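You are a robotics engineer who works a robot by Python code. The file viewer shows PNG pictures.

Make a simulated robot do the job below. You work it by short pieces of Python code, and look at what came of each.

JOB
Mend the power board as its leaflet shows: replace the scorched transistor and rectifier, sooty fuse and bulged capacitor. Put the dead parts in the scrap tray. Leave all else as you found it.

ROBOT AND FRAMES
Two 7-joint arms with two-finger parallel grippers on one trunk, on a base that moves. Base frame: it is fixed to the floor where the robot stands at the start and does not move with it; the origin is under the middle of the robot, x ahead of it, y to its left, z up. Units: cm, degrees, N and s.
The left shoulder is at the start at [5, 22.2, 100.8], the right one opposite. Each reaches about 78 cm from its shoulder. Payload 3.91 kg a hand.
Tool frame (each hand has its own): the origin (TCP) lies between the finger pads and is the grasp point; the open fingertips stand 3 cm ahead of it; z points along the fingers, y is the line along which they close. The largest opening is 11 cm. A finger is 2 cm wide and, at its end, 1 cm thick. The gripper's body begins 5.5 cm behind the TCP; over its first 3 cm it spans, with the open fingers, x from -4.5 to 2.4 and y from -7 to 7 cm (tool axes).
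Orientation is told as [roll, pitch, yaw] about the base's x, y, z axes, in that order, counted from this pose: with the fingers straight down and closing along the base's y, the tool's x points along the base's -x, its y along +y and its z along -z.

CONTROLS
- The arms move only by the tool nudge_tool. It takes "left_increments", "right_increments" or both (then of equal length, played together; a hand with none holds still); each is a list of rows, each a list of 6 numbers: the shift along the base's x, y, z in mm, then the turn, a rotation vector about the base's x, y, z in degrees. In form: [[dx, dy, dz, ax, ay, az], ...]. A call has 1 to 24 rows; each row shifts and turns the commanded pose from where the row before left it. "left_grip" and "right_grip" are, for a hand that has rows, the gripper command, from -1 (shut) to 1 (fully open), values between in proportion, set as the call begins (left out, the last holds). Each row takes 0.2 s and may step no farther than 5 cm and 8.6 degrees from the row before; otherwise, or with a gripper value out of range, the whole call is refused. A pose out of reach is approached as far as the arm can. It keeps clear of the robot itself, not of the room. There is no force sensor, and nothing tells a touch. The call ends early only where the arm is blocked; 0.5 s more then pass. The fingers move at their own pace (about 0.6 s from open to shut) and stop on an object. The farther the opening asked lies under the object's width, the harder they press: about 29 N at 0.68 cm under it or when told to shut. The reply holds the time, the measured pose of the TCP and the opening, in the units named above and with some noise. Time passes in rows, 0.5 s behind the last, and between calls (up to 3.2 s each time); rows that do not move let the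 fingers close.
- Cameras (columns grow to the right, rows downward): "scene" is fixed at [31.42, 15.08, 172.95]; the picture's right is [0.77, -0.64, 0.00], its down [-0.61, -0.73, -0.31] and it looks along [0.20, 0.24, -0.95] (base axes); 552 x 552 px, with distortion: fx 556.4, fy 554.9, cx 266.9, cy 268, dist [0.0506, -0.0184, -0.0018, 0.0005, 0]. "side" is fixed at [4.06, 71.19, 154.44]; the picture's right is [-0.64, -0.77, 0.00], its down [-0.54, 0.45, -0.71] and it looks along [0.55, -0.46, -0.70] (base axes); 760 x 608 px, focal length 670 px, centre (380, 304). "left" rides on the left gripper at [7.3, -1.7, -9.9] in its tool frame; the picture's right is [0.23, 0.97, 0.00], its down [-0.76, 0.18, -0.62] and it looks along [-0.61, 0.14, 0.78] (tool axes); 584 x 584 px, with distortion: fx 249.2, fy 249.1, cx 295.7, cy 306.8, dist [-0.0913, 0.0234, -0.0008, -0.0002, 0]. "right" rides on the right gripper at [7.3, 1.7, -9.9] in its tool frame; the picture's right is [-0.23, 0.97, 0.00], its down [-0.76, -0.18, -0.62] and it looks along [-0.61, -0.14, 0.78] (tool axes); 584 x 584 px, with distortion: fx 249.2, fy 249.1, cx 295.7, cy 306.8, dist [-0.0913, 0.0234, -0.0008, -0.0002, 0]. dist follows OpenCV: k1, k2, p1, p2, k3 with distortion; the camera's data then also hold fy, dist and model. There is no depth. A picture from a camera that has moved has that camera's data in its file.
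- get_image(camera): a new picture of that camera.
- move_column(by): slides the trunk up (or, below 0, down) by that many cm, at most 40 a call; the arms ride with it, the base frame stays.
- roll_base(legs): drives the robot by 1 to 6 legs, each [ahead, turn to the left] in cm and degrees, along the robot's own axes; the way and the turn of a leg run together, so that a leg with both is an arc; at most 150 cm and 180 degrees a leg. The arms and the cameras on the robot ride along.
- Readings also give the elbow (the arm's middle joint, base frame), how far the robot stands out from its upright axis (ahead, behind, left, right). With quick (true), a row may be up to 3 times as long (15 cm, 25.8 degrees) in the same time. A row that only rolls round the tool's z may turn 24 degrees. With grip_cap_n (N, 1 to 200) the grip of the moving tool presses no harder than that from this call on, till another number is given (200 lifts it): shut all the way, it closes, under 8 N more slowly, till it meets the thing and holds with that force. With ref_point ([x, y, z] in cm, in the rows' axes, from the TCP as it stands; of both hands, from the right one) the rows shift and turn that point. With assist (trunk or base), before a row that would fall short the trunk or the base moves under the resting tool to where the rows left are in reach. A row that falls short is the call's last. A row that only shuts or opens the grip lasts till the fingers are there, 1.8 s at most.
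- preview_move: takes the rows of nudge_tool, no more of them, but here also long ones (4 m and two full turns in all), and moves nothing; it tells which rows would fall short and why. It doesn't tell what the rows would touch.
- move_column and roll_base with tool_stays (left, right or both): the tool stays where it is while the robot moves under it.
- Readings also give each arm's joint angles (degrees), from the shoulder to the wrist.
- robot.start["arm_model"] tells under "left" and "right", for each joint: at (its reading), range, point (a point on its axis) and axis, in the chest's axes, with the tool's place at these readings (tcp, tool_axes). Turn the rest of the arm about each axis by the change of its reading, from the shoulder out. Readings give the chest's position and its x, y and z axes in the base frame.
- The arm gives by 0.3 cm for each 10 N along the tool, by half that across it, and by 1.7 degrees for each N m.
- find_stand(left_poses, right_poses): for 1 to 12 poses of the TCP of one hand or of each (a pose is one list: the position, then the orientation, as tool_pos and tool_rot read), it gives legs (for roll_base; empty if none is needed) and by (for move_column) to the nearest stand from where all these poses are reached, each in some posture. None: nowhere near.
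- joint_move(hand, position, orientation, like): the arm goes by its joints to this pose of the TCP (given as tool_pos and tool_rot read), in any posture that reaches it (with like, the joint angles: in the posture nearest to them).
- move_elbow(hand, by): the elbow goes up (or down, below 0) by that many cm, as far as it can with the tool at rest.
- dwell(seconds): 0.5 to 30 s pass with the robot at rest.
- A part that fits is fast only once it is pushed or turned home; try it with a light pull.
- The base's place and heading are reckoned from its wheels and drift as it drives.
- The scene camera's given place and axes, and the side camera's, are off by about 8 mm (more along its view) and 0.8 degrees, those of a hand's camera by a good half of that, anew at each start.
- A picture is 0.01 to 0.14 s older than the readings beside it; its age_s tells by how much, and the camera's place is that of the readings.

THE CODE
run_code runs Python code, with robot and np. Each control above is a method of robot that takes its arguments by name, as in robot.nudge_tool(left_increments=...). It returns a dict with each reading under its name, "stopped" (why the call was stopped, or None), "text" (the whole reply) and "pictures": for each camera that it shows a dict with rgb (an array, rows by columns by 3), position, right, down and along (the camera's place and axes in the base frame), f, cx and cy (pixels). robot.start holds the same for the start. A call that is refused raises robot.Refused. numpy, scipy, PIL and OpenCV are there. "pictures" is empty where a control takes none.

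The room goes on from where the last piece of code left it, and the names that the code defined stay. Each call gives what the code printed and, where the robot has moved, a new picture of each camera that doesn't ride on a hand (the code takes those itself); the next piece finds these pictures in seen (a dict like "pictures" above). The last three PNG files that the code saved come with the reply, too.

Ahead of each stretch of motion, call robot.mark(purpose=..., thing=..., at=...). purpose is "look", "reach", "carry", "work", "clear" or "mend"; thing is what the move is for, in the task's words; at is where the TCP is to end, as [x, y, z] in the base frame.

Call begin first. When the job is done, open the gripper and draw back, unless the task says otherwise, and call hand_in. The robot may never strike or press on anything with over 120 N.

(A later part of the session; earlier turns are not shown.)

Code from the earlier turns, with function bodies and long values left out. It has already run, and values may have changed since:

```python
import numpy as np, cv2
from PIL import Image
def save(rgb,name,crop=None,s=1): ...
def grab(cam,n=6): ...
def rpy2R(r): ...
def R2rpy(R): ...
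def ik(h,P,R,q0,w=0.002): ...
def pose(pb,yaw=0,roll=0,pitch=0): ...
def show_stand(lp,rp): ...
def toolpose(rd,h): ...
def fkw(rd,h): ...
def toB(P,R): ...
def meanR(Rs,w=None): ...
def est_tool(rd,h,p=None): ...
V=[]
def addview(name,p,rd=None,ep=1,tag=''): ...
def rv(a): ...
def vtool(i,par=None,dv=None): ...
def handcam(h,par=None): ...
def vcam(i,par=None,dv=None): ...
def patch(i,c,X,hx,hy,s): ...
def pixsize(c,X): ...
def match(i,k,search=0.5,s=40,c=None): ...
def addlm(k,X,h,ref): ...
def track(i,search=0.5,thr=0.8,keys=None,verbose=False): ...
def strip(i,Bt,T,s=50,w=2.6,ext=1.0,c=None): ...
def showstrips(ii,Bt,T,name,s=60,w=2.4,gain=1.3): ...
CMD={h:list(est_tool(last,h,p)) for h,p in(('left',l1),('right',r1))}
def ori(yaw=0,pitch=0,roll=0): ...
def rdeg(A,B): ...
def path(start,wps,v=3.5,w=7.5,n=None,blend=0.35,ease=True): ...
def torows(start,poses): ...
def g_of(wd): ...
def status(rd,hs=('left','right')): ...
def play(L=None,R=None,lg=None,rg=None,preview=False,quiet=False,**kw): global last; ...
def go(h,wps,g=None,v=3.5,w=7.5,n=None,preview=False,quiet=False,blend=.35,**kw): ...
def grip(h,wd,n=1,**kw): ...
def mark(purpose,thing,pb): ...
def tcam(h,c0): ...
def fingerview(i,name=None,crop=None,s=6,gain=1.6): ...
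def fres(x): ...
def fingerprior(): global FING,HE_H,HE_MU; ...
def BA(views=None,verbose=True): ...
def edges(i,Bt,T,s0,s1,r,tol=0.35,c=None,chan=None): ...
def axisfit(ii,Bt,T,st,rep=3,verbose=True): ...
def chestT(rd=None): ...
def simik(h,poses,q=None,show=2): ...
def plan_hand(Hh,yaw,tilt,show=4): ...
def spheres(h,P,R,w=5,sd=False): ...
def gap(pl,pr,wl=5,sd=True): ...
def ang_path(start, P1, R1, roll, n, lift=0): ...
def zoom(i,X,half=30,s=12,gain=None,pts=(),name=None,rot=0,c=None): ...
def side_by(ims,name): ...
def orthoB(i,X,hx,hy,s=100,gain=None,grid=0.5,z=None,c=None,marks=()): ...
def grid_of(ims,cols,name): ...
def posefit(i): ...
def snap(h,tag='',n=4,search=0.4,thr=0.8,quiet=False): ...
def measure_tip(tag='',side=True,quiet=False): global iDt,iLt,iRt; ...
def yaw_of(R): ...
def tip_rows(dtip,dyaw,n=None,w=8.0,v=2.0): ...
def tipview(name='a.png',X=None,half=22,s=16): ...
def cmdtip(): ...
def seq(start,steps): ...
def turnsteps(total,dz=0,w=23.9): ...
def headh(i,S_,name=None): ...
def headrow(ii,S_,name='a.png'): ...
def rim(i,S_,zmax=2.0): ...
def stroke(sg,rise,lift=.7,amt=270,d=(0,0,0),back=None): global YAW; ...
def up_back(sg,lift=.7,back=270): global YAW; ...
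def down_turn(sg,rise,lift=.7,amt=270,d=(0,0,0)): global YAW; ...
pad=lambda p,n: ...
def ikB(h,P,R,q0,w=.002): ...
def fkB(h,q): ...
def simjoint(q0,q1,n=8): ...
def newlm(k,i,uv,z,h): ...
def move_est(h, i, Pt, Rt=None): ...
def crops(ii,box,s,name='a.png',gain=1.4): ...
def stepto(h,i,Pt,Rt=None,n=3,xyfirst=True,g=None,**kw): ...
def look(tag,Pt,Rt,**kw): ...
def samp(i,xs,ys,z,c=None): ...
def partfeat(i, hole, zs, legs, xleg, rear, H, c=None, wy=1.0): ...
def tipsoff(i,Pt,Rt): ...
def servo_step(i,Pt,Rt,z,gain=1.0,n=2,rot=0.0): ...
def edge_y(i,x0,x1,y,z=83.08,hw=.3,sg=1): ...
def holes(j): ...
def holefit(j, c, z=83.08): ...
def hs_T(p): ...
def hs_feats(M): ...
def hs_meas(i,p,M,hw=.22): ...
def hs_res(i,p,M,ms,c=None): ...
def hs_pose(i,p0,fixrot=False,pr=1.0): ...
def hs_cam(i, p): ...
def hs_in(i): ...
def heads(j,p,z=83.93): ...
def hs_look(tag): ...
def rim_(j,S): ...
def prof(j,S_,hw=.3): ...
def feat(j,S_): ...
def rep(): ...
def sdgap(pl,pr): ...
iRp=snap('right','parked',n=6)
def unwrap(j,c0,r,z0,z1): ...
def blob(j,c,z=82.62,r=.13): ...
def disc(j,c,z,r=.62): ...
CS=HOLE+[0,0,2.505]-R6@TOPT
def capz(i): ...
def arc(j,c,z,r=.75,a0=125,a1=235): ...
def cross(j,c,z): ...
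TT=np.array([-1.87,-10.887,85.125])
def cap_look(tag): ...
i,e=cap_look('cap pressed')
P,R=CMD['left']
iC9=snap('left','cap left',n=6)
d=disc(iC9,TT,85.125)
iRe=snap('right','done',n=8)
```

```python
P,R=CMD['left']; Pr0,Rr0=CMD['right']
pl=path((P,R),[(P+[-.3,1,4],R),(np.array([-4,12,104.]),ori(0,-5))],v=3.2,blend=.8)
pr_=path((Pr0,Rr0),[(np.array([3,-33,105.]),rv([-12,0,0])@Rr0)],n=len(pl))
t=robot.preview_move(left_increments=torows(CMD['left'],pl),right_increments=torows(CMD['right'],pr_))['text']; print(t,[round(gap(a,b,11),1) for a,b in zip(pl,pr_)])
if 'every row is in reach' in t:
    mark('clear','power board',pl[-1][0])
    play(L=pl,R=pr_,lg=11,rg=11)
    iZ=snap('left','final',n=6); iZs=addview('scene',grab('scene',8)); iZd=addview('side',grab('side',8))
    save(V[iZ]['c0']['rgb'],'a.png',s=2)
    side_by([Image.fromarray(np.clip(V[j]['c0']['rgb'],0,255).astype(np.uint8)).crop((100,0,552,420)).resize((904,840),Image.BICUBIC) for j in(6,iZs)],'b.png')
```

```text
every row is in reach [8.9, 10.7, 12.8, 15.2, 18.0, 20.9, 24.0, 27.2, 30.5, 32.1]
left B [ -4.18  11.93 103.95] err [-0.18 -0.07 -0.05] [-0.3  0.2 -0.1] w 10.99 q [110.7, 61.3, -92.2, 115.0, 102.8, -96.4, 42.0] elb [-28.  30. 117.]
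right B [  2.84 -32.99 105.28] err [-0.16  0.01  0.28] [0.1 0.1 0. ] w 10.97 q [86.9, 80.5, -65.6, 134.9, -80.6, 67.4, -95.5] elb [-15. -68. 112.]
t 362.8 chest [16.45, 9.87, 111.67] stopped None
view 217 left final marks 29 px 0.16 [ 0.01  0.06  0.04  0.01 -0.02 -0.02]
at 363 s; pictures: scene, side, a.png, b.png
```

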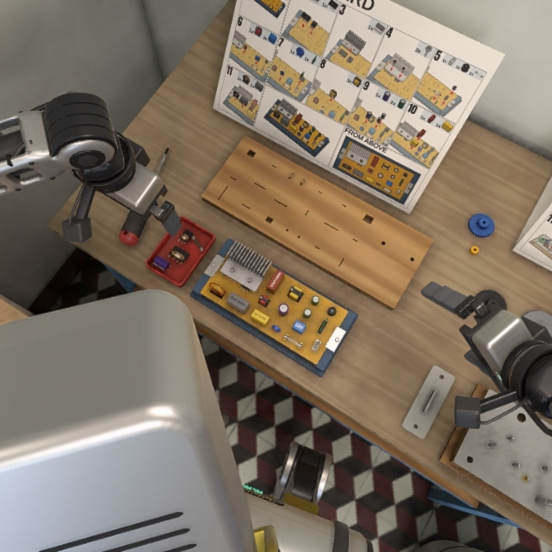

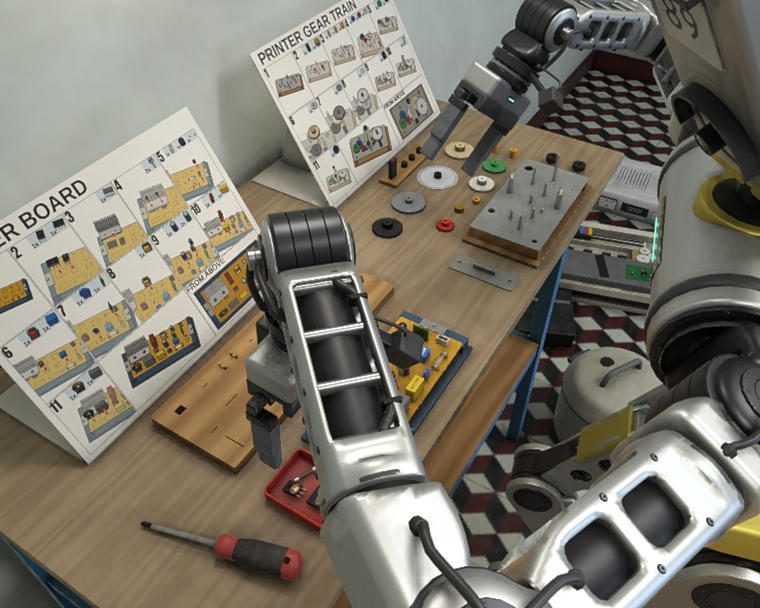

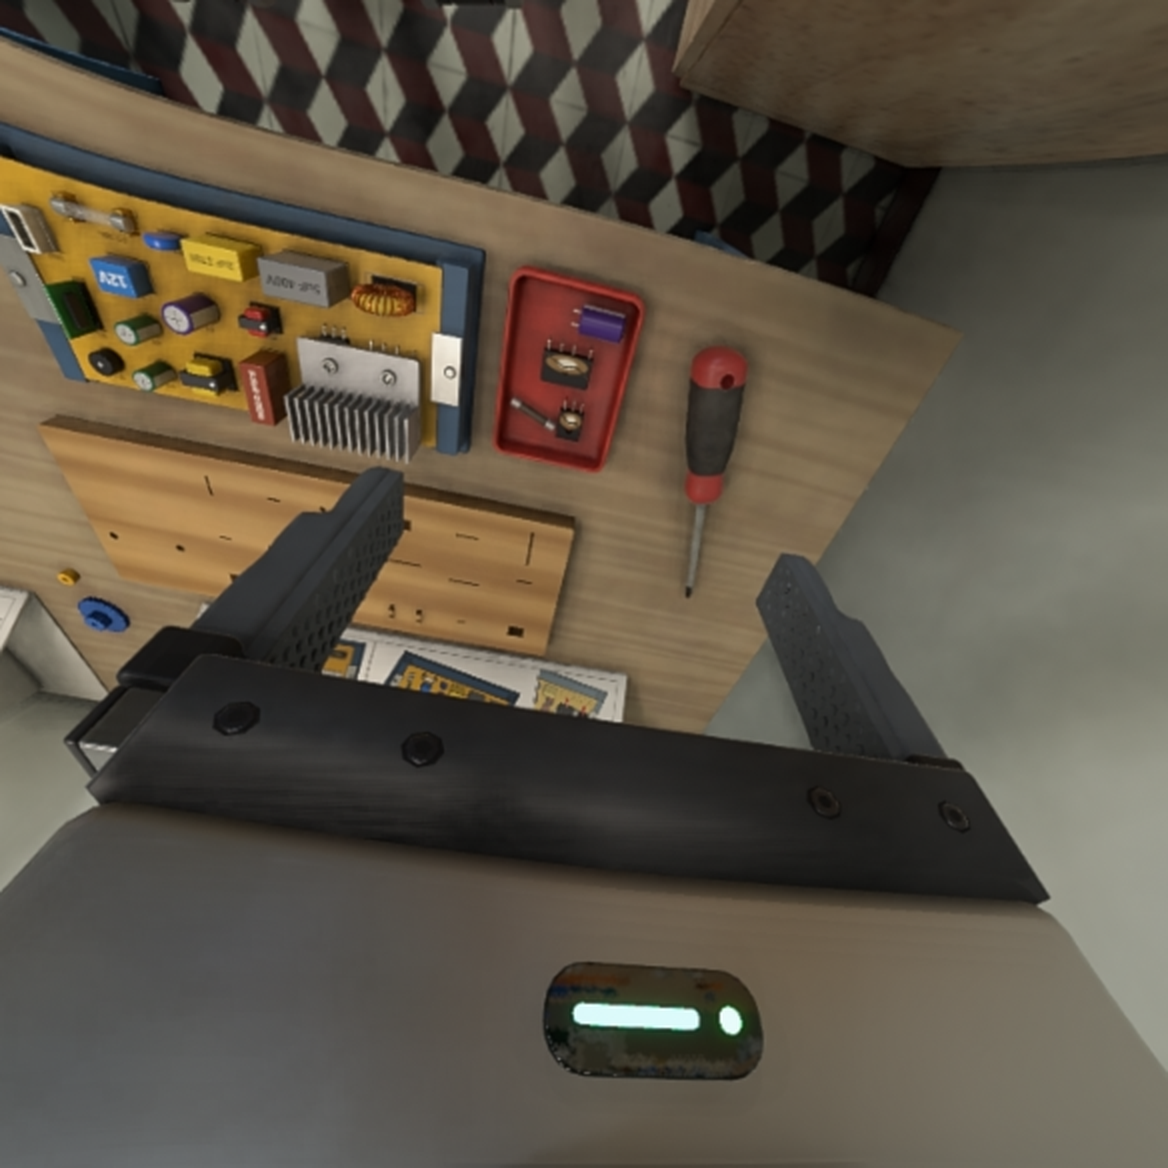

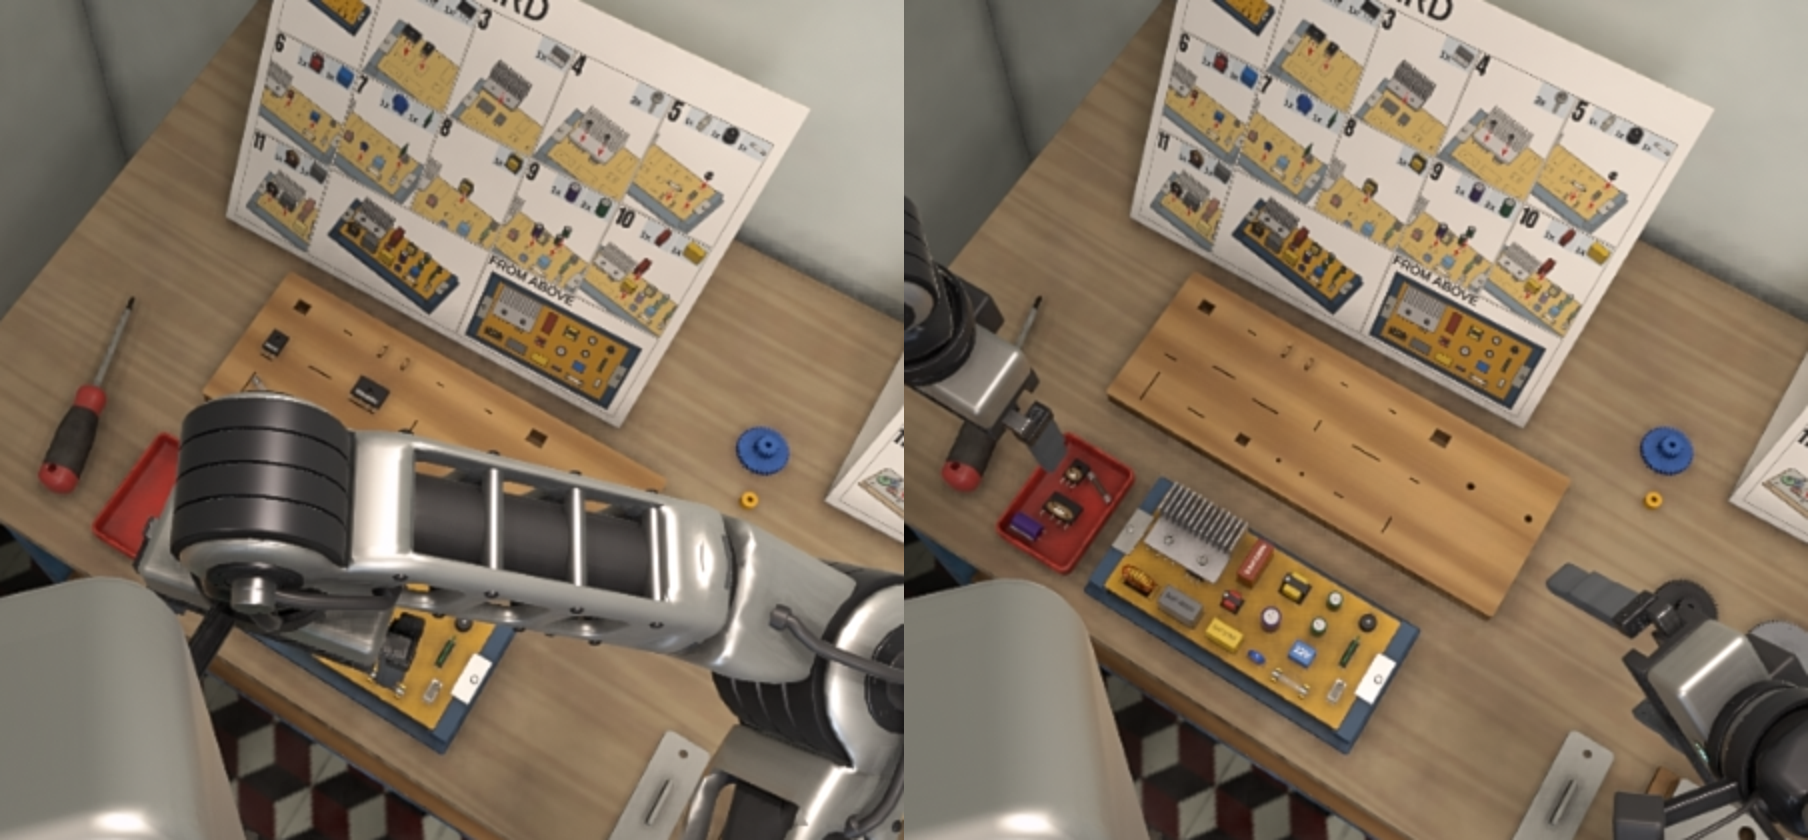

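```python
side_by([Image.fromarray(np.clip(V[j]['c0']['rgb'],0,255).astype(np.uint8)).crop((100,60,552,440)).resize((904,760),Image.BICUBIC) for j in(0,iZs)],'a.png')
side_by([Image.fromarray(np.clip(V[j]['c0']['rgb'],0,255).astype(np.uint8)) for j in(1,iZd)],'b.png')
p,n,e=hs_pose(iC9,np.zeros(6),pr=3); print('sink',p.round(2),n,round(e,2))
X=np.array([-1,-1.7,83.93])
grid_of([orthoB(j,X,2.0,3.8,s=85,z=83.93) for j in(17,168,iC9,iZ)],2,'c.png')
```

```text
sink [-0.06 -0.1   0.06 -0.47 -0.64  0.28] 44 0.05
at 363 s; pictures: a.png, b.png, c.png
```

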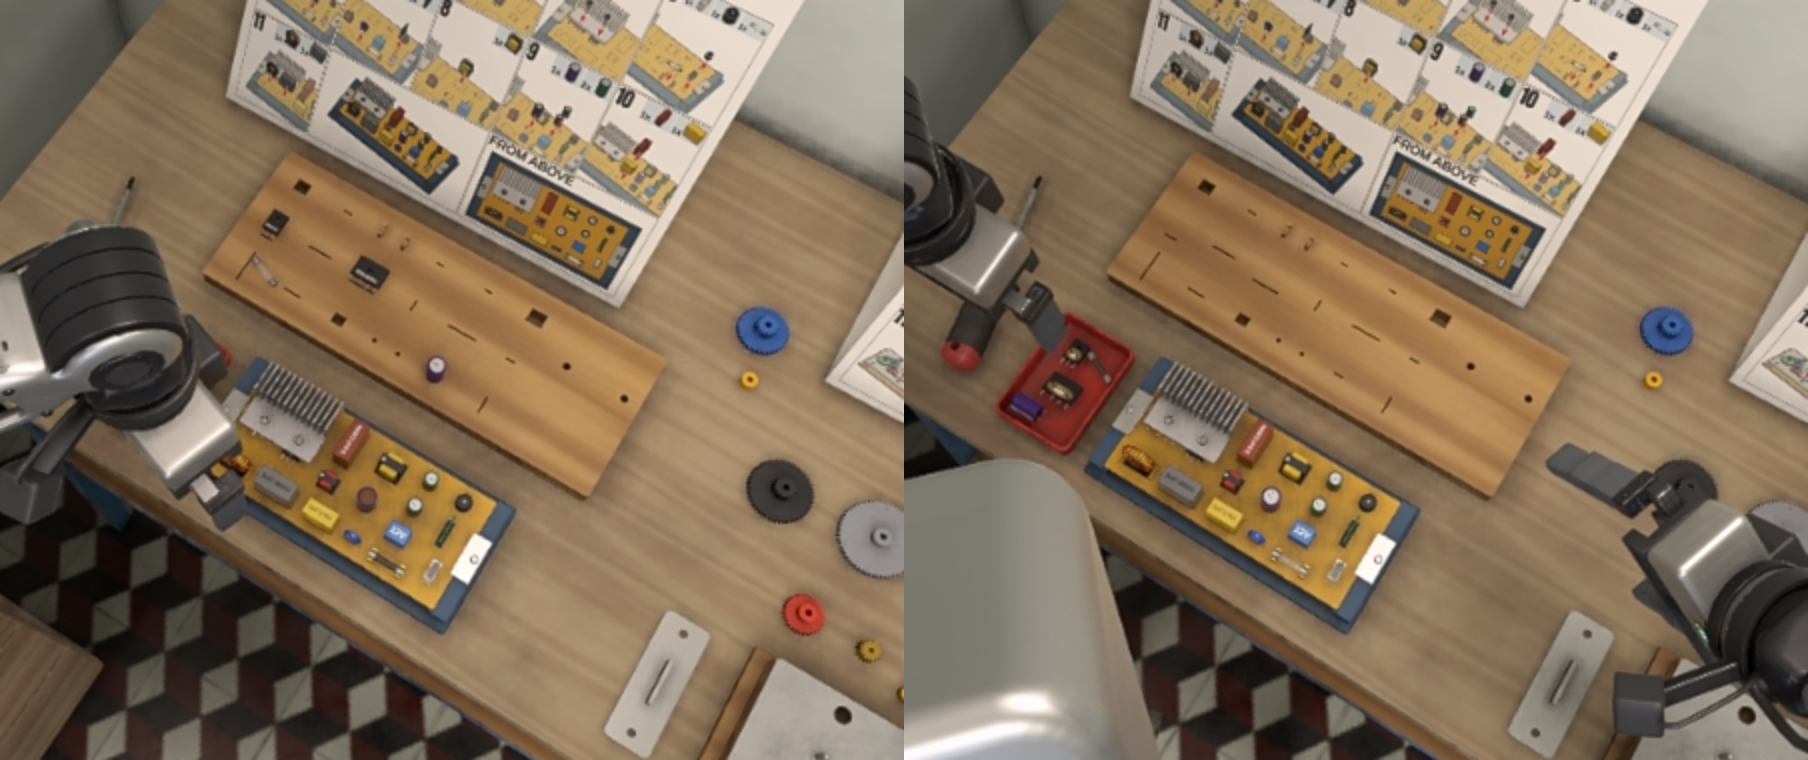

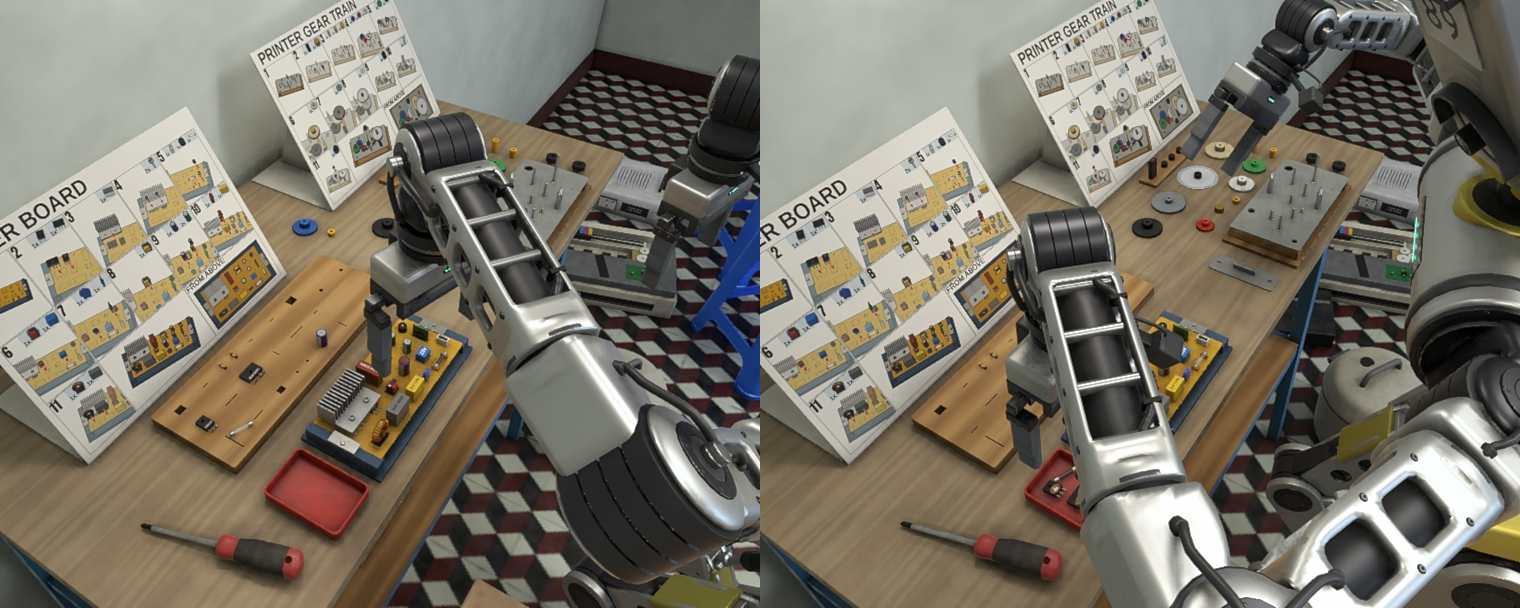

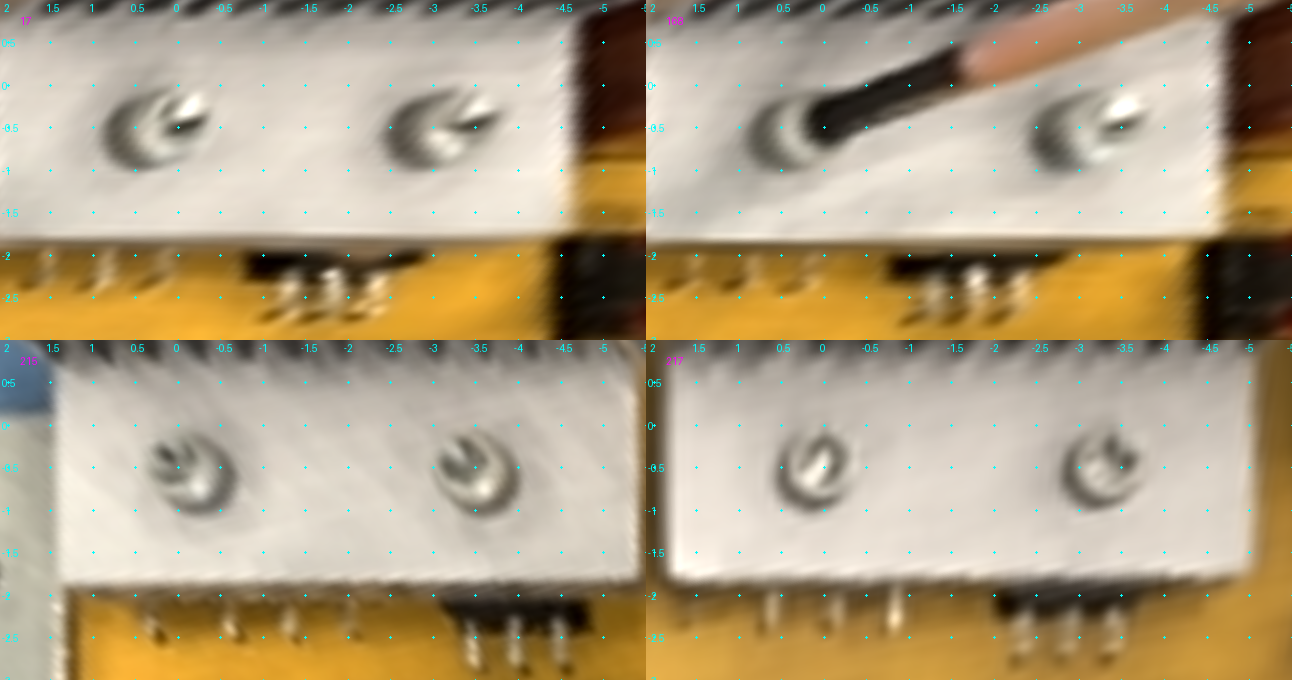

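Request:
hand_in()

```text
Handed in.
```

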